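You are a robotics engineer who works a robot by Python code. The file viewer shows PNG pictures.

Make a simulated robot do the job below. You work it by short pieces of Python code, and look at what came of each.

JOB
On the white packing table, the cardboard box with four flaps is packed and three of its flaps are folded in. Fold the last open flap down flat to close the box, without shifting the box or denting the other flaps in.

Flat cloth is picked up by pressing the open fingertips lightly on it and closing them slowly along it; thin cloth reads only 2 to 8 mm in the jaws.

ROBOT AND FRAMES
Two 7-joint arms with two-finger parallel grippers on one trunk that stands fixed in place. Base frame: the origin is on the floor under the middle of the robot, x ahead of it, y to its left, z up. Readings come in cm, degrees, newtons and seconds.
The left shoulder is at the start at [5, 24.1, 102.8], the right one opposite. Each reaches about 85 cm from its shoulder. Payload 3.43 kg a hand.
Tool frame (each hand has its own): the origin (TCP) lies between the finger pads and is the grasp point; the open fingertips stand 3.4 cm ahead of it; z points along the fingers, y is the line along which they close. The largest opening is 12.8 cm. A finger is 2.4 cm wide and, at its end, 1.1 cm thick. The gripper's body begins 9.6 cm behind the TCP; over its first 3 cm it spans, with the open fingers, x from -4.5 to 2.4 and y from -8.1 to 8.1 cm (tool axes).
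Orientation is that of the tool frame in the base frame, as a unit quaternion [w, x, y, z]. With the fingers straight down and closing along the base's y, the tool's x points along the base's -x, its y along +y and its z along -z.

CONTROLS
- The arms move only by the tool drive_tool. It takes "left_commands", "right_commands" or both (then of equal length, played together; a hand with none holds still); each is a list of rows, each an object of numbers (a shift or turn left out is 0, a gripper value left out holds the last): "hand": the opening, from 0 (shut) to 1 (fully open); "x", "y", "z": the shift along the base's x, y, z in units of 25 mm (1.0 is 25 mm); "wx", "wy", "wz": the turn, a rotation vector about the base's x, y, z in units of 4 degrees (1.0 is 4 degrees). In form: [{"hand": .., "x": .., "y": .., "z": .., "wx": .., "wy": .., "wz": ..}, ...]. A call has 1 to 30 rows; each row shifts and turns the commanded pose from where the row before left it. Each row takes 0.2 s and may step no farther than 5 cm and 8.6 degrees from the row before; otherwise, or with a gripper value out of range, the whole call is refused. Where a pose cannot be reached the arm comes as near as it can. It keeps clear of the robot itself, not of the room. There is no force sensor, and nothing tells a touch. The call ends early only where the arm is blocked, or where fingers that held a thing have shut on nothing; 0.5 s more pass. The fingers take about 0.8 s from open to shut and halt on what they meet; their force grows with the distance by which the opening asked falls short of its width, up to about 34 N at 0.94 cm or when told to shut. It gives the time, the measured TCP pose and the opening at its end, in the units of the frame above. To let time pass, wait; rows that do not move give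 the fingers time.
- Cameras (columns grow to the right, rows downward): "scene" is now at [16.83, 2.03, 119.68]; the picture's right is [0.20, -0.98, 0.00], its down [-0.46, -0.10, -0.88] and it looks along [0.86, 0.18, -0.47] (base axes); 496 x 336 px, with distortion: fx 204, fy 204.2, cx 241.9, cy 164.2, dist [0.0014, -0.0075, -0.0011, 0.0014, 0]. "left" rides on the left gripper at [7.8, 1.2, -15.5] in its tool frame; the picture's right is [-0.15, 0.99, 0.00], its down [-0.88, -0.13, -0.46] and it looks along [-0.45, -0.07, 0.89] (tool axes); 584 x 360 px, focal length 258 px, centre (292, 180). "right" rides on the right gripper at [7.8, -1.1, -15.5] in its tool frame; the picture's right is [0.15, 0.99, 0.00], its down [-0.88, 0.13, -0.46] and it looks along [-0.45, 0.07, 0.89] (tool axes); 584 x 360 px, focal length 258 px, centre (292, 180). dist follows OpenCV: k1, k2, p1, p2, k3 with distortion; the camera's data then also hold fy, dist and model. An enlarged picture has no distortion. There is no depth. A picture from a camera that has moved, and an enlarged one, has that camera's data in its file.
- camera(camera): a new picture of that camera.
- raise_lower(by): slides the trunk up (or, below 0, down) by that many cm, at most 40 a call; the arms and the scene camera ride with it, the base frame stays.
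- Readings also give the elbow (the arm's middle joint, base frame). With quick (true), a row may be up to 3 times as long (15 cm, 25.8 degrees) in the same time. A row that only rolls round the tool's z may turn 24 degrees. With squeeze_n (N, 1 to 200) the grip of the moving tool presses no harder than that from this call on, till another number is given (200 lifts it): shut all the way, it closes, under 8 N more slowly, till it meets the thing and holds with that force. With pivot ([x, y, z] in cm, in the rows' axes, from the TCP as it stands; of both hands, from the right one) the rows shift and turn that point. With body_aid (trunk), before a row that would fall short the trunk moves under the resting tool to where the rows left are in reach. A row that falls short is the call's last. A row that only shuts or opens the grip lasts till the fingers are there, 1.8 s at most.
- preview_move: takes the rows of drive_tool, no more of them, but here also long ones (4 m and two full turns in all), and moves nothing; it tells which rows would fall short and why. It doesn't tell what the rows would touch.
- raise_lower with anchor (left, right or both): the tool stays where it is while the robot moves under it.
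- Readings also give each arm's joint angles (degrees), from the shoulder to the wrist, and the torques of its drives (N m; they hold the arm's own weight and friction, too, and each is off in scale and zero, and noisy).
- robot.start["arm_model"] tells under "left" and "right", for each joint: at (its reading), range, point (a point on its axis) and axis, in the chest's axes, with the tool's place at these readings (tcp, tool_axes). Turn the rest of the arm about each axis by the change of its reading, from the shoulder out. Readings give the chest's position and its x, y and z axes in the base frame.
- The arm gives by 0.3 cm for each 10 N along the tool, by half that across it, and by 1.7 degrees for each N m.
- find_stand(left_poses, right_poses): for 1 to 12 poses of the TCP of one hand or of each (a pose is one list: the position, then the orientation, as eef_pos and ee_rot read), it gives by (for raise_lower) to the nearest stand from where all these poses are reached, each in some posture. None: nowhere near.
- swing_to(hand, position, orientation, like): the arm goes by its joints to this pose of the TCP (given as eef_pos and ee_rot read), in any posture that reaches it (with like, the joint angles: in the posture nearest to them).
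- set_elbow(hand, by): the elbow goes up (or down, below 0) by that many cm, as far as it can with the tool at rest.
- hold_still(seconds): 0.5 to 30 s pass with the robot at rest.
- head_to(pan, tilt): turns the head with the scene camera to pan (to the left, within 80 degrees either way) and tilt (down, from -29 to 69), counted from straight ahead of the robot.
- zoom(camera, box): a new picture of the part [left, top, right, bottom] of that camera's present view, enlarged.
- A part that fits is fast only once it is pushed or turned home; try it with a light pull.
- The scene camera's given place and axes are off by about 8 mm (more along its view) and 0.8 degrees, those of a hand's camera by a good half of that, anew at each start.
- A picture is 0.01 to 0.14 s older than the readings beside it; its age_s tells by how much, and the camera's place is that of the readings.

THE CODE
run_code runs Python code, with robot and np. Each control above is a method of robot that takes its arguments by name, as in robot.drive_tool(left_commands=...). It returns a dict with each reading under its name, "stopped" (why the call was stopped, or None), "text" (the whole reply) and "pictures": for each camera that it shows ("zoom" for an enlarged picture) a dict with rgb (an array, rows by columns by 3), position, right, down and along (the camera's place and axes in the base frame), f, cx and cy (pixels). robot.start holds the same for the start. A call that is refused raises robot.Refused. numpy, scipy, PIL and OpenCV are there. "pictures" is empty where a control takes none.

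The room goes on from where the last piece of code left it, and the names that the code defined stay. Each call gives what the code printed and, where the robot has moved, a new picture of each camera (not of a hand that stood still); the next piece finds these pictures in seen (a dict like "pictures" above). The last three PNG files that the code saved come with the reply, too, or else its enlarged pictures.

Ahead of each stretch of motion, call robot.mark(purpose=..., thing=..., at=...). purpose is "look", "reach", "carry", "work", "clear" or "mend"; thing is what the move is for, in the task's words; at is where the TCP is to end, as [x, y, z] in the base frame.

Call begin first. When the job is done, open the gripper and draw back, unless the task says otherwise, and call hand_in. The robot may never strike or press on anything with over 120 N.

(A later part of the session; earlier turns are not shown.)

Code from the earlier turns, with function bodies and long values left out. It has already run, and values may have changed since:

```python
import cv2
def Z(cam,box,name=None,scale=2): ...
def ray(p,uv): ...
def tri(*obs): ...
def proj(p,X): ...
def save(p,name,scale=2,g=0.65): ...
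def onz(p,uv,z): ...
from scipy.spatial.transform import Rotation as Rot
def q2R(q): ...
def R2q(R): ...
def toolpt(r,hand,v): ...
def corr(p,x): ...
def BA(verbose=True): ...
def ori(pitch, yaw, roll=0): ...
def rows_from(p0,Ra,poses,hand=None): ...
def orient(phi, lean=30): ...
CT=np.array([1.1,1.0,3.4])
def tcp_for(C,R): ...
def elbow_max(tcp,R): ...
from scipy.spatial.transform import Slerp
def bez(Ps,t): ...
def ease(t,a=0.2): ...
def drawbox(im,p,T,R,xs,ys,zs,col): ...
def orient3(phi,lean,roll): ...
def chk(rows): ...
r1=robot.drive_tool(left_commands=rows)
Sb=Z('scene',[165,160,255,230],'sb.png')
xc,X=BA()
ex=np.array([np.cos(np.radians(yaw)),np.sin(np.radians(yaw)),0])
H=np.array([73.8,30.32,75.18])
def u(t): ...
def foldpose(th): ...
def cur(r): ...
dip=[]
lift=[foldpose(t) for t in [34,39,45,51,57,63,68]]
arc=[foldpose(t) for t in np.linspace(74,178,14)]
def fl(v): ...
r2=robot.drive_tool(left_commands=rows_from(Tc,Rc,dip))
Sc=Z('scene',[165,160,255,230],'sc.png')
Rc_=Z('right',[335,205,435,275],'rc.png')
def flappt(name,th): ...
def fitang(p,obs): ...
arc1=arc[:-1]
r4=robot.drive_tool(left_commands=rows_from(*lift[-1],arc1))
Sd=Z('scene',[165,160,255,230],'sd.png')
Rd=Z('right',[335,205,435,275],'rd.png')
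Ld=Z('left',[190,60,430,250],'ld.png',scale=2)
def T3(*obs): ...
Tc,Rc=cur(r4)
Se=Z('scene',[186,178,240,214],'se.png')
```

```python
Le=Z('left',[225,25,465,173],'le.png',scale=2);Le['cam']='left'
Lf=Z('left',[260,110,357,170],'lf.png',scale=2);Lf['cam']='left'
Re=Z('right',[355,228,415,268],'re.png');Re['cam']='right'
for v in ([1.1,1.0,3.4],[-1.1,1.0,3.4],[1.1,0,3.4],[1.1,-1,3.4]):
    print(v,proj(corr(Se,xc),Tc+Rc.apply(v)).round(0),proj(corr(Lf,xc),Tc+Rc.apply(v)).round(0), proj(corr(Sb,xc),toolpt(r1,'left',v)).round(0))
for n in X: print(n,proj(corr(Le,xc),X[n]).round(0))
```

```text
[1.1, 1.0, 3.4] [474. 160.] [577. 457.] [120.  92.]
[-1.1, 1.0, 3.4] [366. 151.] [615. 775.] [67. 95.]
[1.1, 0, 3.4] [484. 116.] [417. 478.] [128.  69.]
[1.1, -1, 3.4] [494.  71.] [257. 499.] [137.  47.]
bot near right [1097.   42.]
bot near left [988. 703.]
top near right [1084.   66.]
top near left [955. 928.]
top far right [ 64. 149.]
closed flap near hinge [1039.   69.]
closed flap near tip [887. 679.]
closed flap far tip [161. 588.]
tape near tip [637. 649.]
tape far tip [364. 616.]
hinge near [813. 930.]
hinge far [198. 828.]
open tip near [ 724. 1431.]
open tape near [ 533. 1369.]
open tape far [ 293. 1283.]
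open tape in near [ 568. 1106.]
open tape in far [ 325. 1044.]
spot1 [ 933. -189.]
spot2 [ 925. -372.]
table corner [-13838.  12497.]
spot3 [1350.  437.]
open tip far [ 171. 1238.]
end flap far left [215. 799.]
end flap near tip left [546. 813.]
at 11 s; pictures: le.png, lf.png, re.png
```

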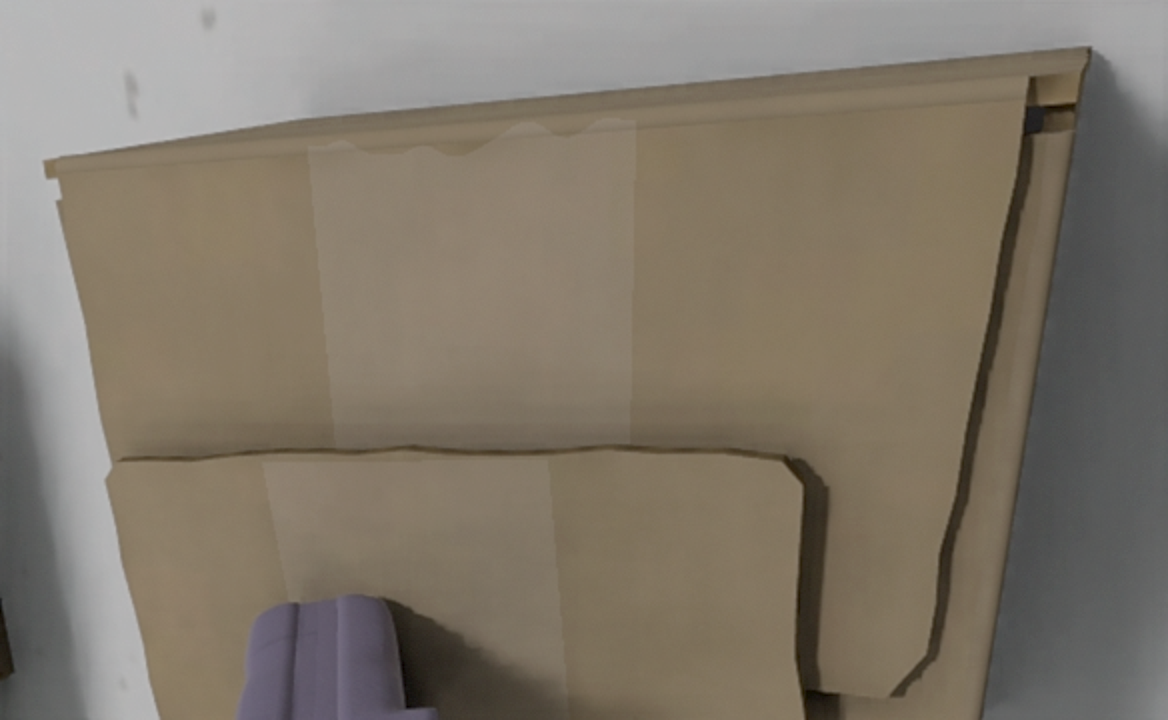

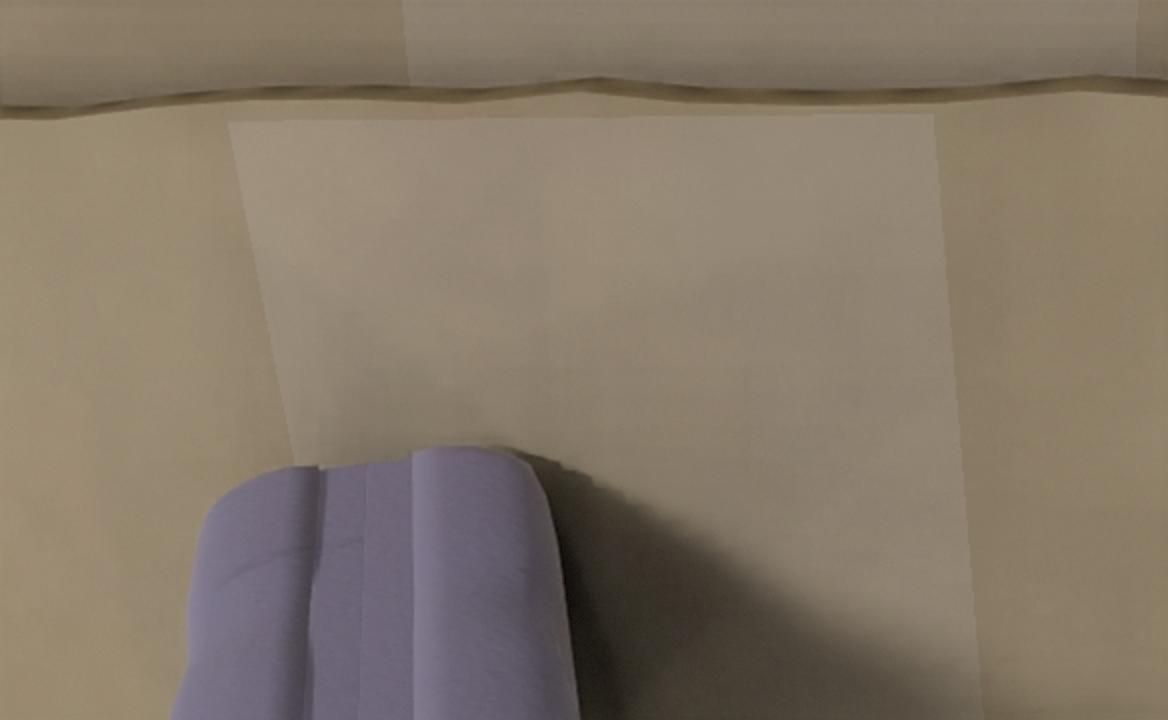

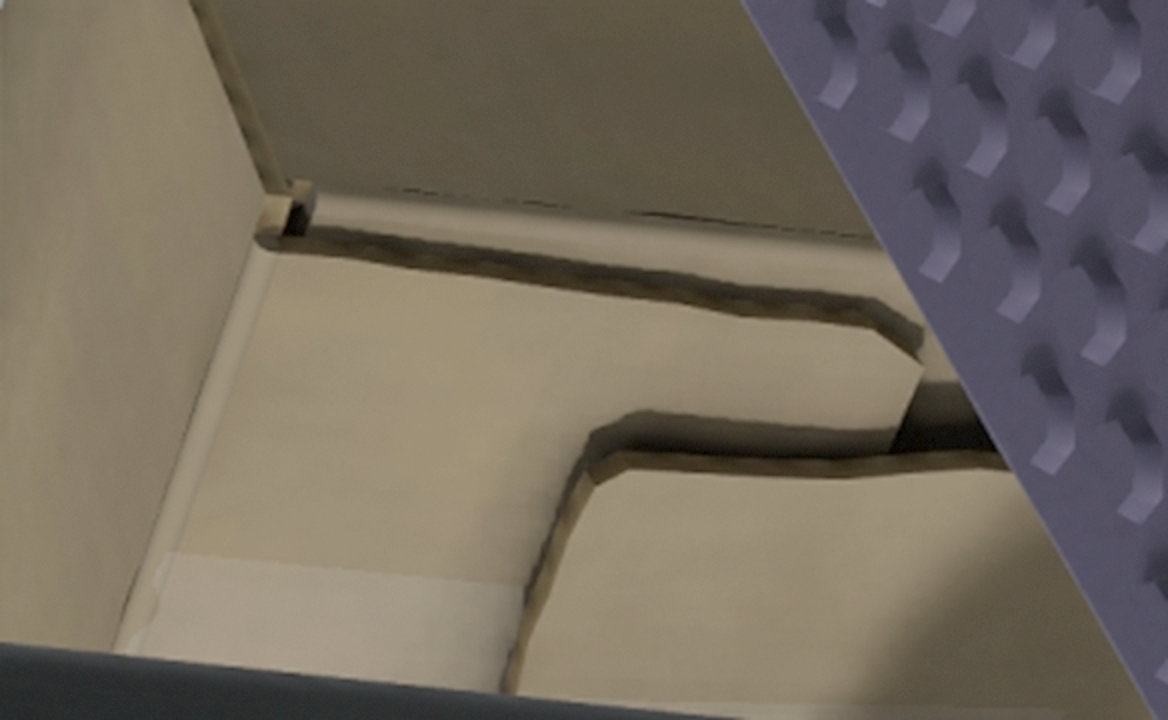

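```python
robot.mark(purpose='work',thing='last open flap',at=fl(Tc+[0,0,-0.35]))
r5=robot.drive_tool(left_commands=[dict(z=-0.2/2.5),dict(z=-0.15/2.5)])
print(r5['text'])
Sf=Z('scene',[186,178,240,214],'sf.png');Sf['cam']='scene'
Lg=Z('left',[225,25,465,173],'lg.png',scale=2);Lg['cam']='left'
Rf=Z('right',[355,228,415,268],'rf.png');Rf['cam']='right'
```

```text
time: 11.3
left_eef_pos: [73.51, 25.79, 79.45]
left_ee_rot: [-0.176, 0.706, -0.665, 0.167]
left_opening: 0.0
left_joint angles: [87.6, 24.2, -90.4, 47.2, -104.3, 62.6, -59.9]
left_joint torques: [12.15, 0.08, 4.3, 0.39, -0.31, -0.3, 0.03]
left_elbow: [34.01, 34.96, 101.65]
right_eef_pos: [44.13, 0.27, 98.19]
right_ee_rot: [0.0, 0.0, 1.0, 0.0]
right_opening: 12.83
right_joint angles: [104.9, 7.4, -74.5, 78.3, -78.4, 109.7, -105.1]
right_joint torques: [19.56, 0.62, 3.14, -0.33, 0.25, -0.12, 0.05]
right_elbow: [34.79, -26.02, 111.36]
left joints allow a turn about the tool's z of: [110.0, -230.0]
trunk travel left (down, up): [-20.0, 20.2]
chest position: [0.1, -0.03, 102.73]
chest axes: [[1.0, 0.0, 0.0], [0.0, 1.0, 0.0], [0.0, 0.0, 1.0]]
head pan, tilt: [11.7, 28.1]
at 11 s; pictures: scene, left, sf.png, lg.png, rf.png
```

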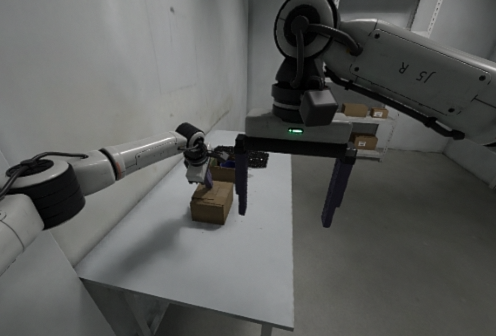

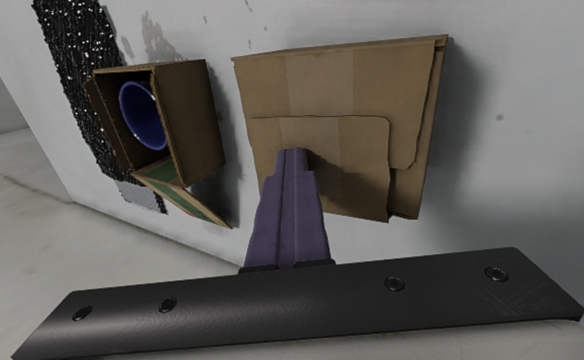

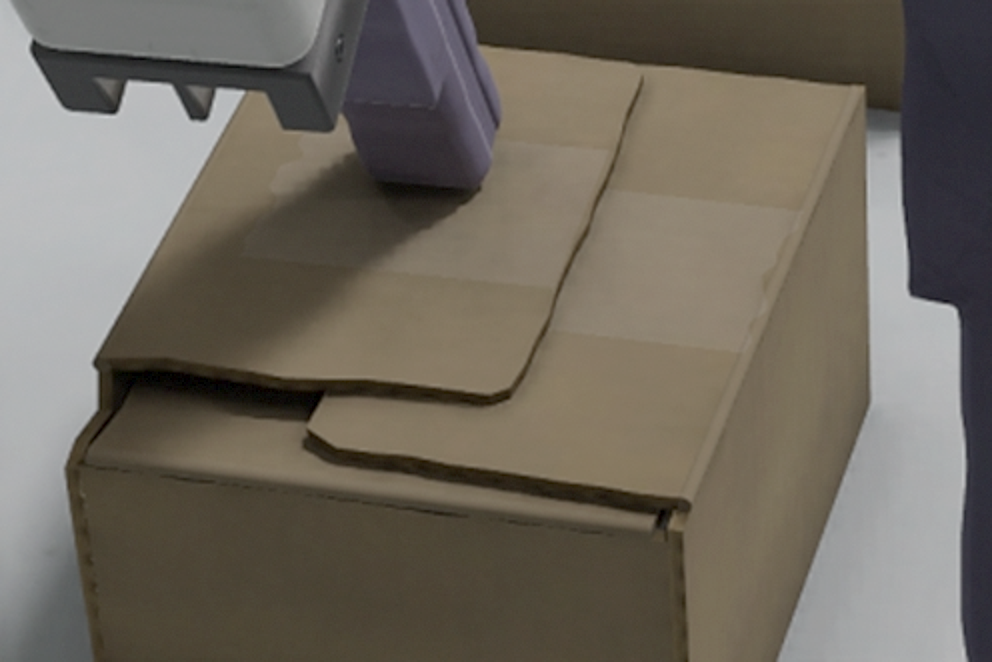

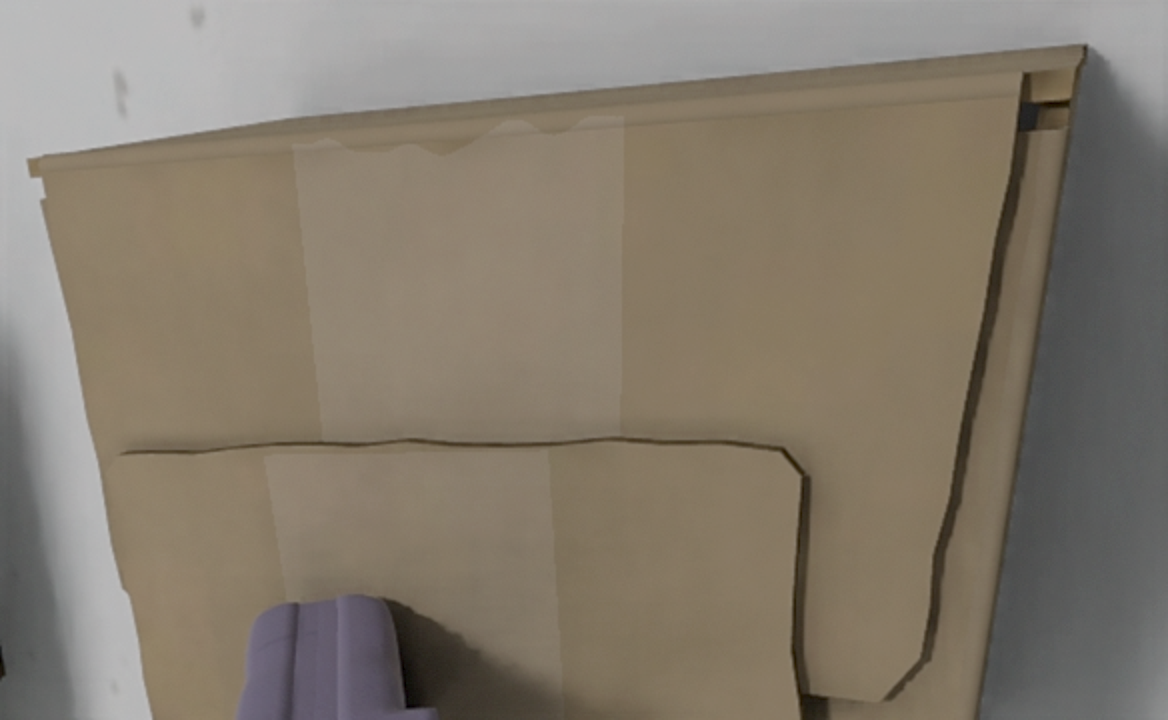

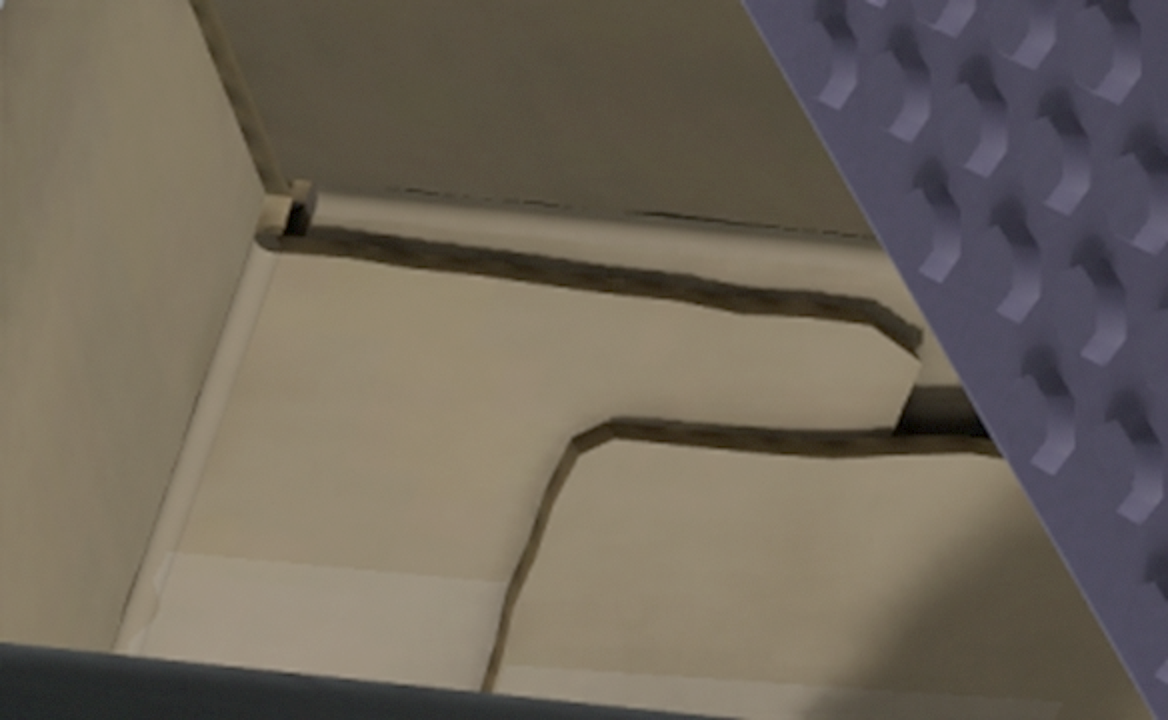

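```python
Tc,Rc=cur(r5)
up=np.array([-1.0,0,3.5])
robot.mark(purpose='clear',thing='last open flap',at=fl(Tc+up))
r6=robot.drive_tool(left_commands=rows_from(Tc,Rc,[(Tc+np.array(v),Rc) for v in ([0,0,0.4],[-0.15,0,1.3],[-0.55,0,2.5],up)]))
print(r6['stopped'],r6['left_eef_pos'],r6['left_elbow'])
Sg=Z('scene',[186,178,240,214],'sg.png');Sg['cam']='scene'
Rg=Z('right',[355,228,415,268],'rg.png');Rg['cam']='right'
```

```text
None [72.54, 25.79, 83.09] [33.58, 36.4, 103.28]
at 12 s; pictures: scene, left, sg.png, rg.png
```

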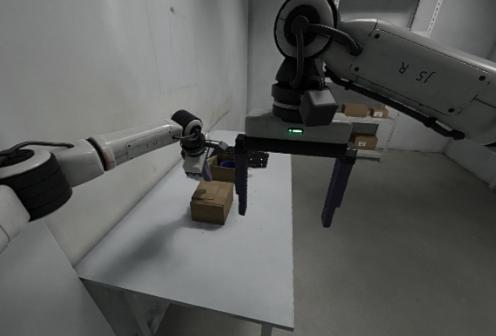

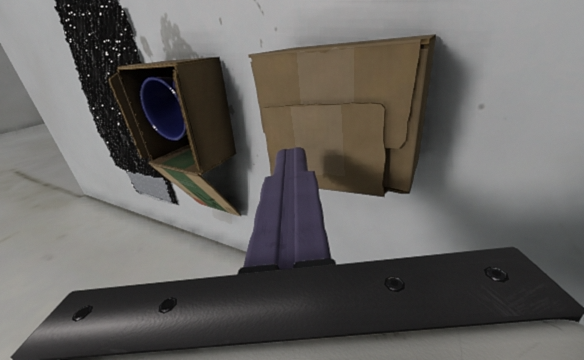

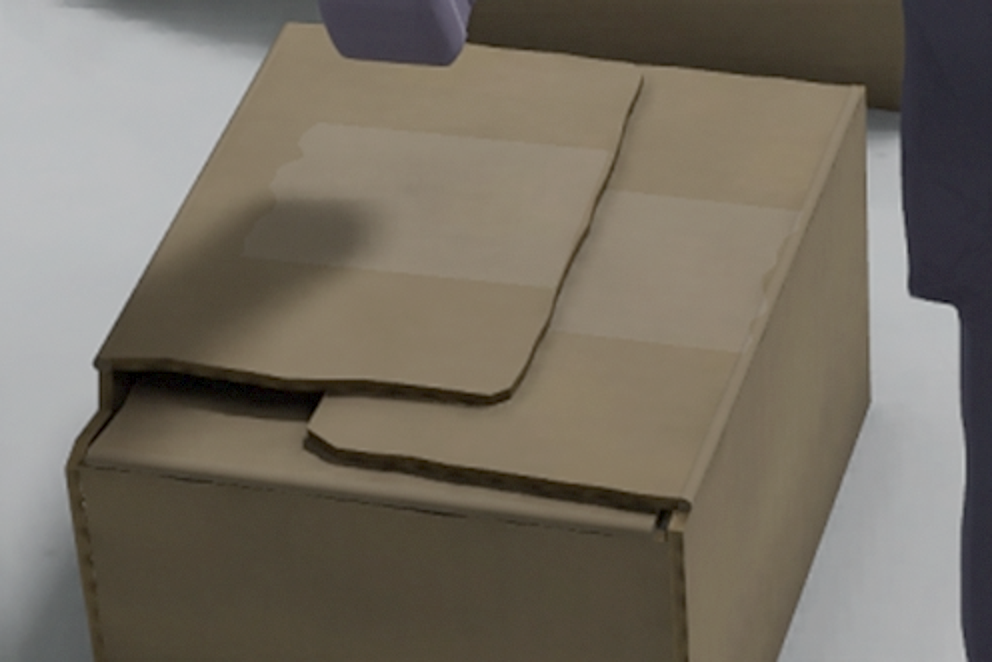

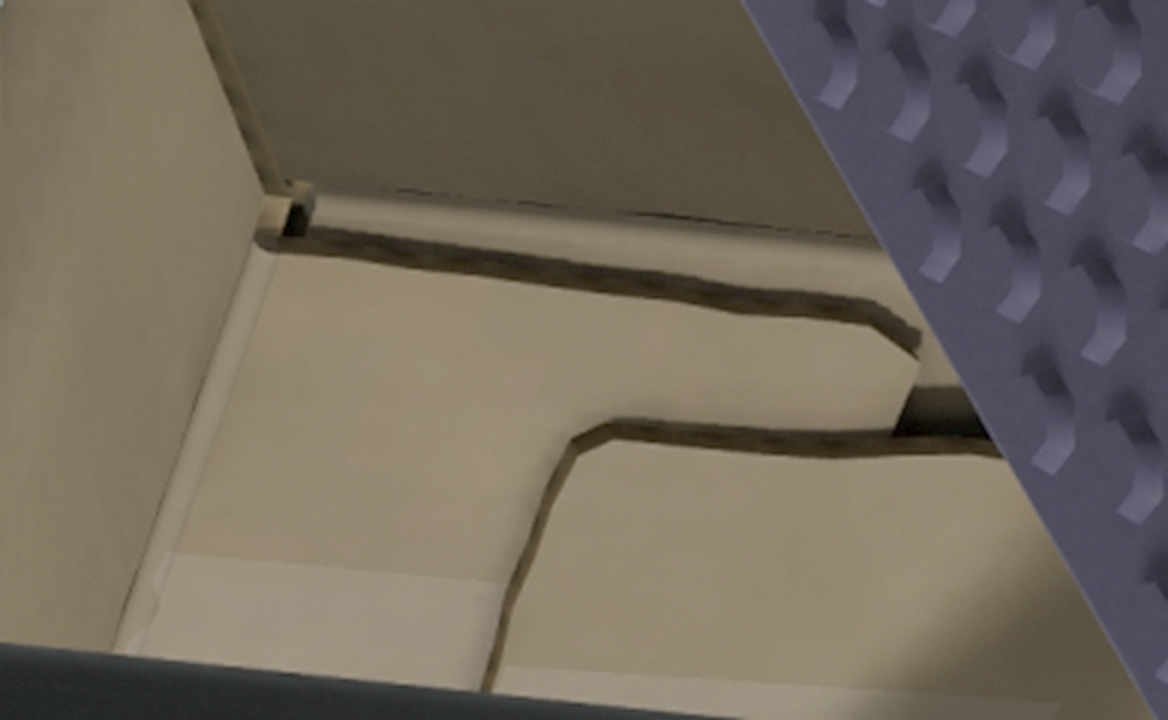

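```python
Tc,Rc=cur(r6)
Tf=np.array([65.0,24.5,95.0]);Rf_=orient3(91,20,90)
N=8;sl=Slerp([0,1],Rot.concatenate([Rc,Rf_]))
back=[(Tc+(Tf-Tc)*ease(i/N),sl(ease(i/N))) for i in range(1,N+1)]
em=max(elbow_max(T,R)[2] for T,R in back);print(em)
rw=rows_from(Tc,Rc,back,hand=[0,0.15,0.35,0.55,0.75,0.9,1,1]);chk(rw)
pv=robot.preview_move(left_commands=rw)['text'];print(pv)
if em<41.6 and 'every row' in pv:
    robot.mark(purpose='clear',thing='last open flap',at=fl(Tf))
    r7=robot.drive_tool(left_commands=rw);print(r7['text'])
Sh=Z('scene',[165,160,255,230],'sh.png');Sh['cam']='scene'
Rh=Z('right',[335,205,435,275],'rh.png');Rh['cam']='right'
g=lambda p:cv2.cvtColor(p['rgb'],cv2.COLOR_RGB2GRAY)
for n,(uu,vv) in {'bot near right':(315,305),'bot near left':(165,286),'top far right':(352,107)}.items():
    t=g(Sb)[vv-12:vv+12,uu-12:uu+12];m=cv2.matchTemplate(g(Sh)[vv-22:vv+22,uu-22:uu+22],t,cv2.TM_CCOEFF_NORMED)
    print(n,np.array(cv2.minMaxLoc(m)[3])-10,round(float(m.max()),2))
```

```text
38.6
max step 2.2117175081681526 1.3988777576207898
every row is in reach
time: 14.5
left_eef_pos: [65.06, 24.33, 94.93]
left_ee_rot: [0.131, -0.694, 0.698, -0.116]
left_opening: 12.73
left_joint angles: [104.5, 31.3, -88.4, 64.1, -94.6, 87.3, -57.6]
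left_joint torques: [11.1, -1.29, 5.45, -0.77, -0.2, -0.16, 0.03]
left_elbow: [31.75, 38.49, 109.83]
right_eef_pos: [44.13, 0.28, 98.19]
right_ee_rot: [0.0, 0.0, 1.0, 0.0]
right_opening: 12.83
right_joint angles: [104.8, 7.4, -74.5, 78.3, -78.4, 109.6, -105.1]
right_joint torques: [19.86, 0.63, 3.2, -0.24, 0.21, -0.07, 0.06]
right_elbow: [34.79, -26.02, 111.36]
left joints allow a turn about the tool's z of: [110.0, -230.0]
trunk travel left (down, up): [-20.0, 20.2]
chest position: [0.1, -0.03, 102.75]
chest axes: [[1.0, 0.0, 0.0], [0.0, 1.0, 0.0], [0.0, 0.0, 1.0]]
head pan, tilt: [11.7, 28.1]
bot near right [0 0] 0.99
bot near left [0 0] 0.99
top far right [0 0] 0.99
at 14 s; pictures: scene, left, sh.png, rh.png
```

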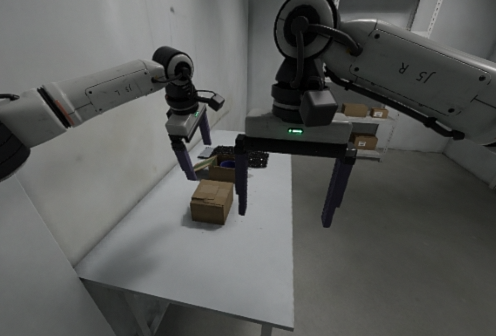

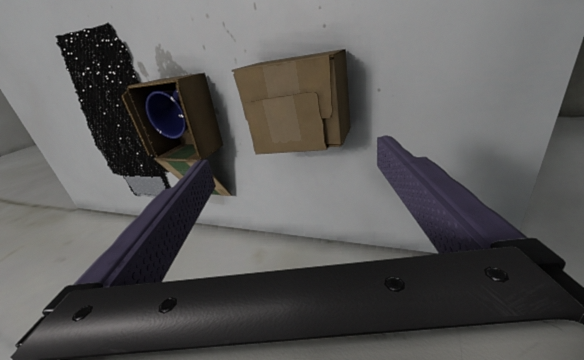

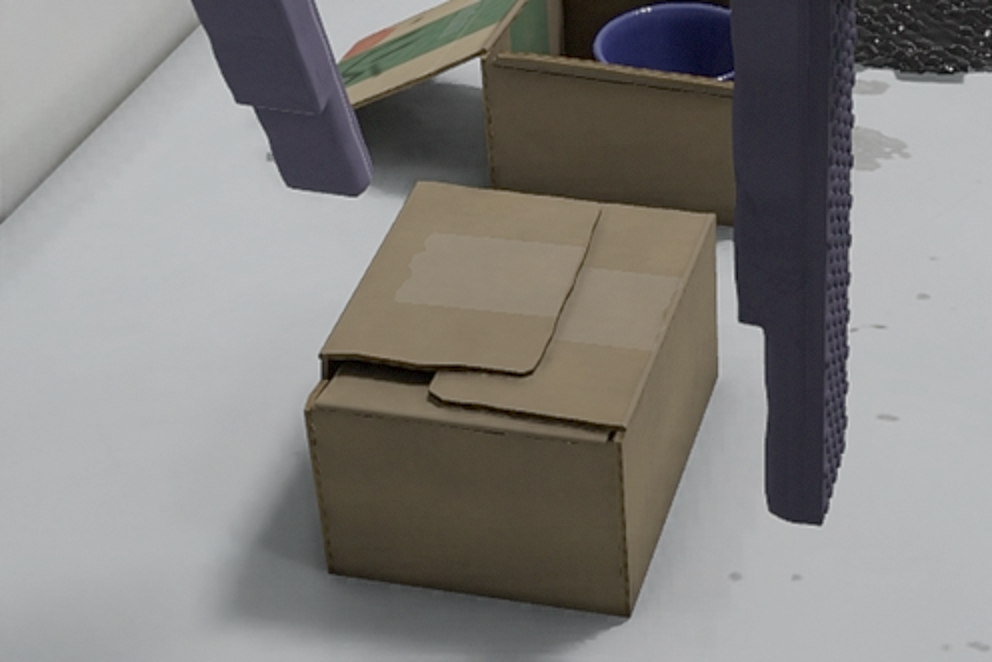

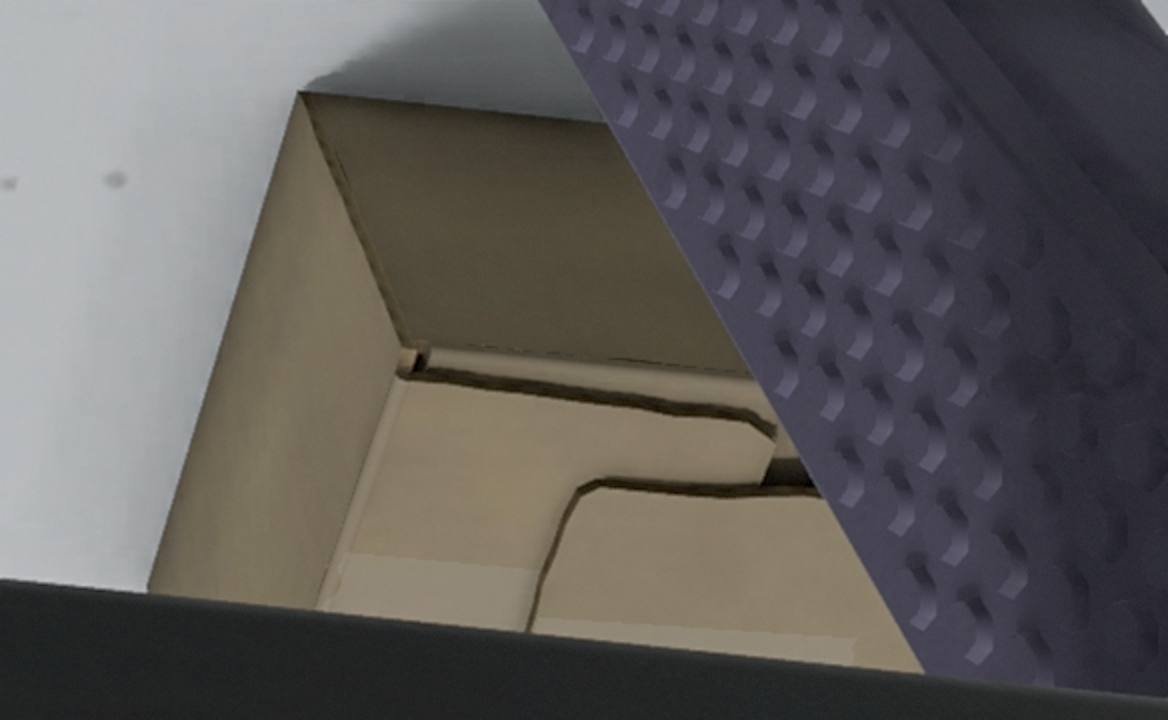

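Request:
hand_in()

```text
Handed in.
```

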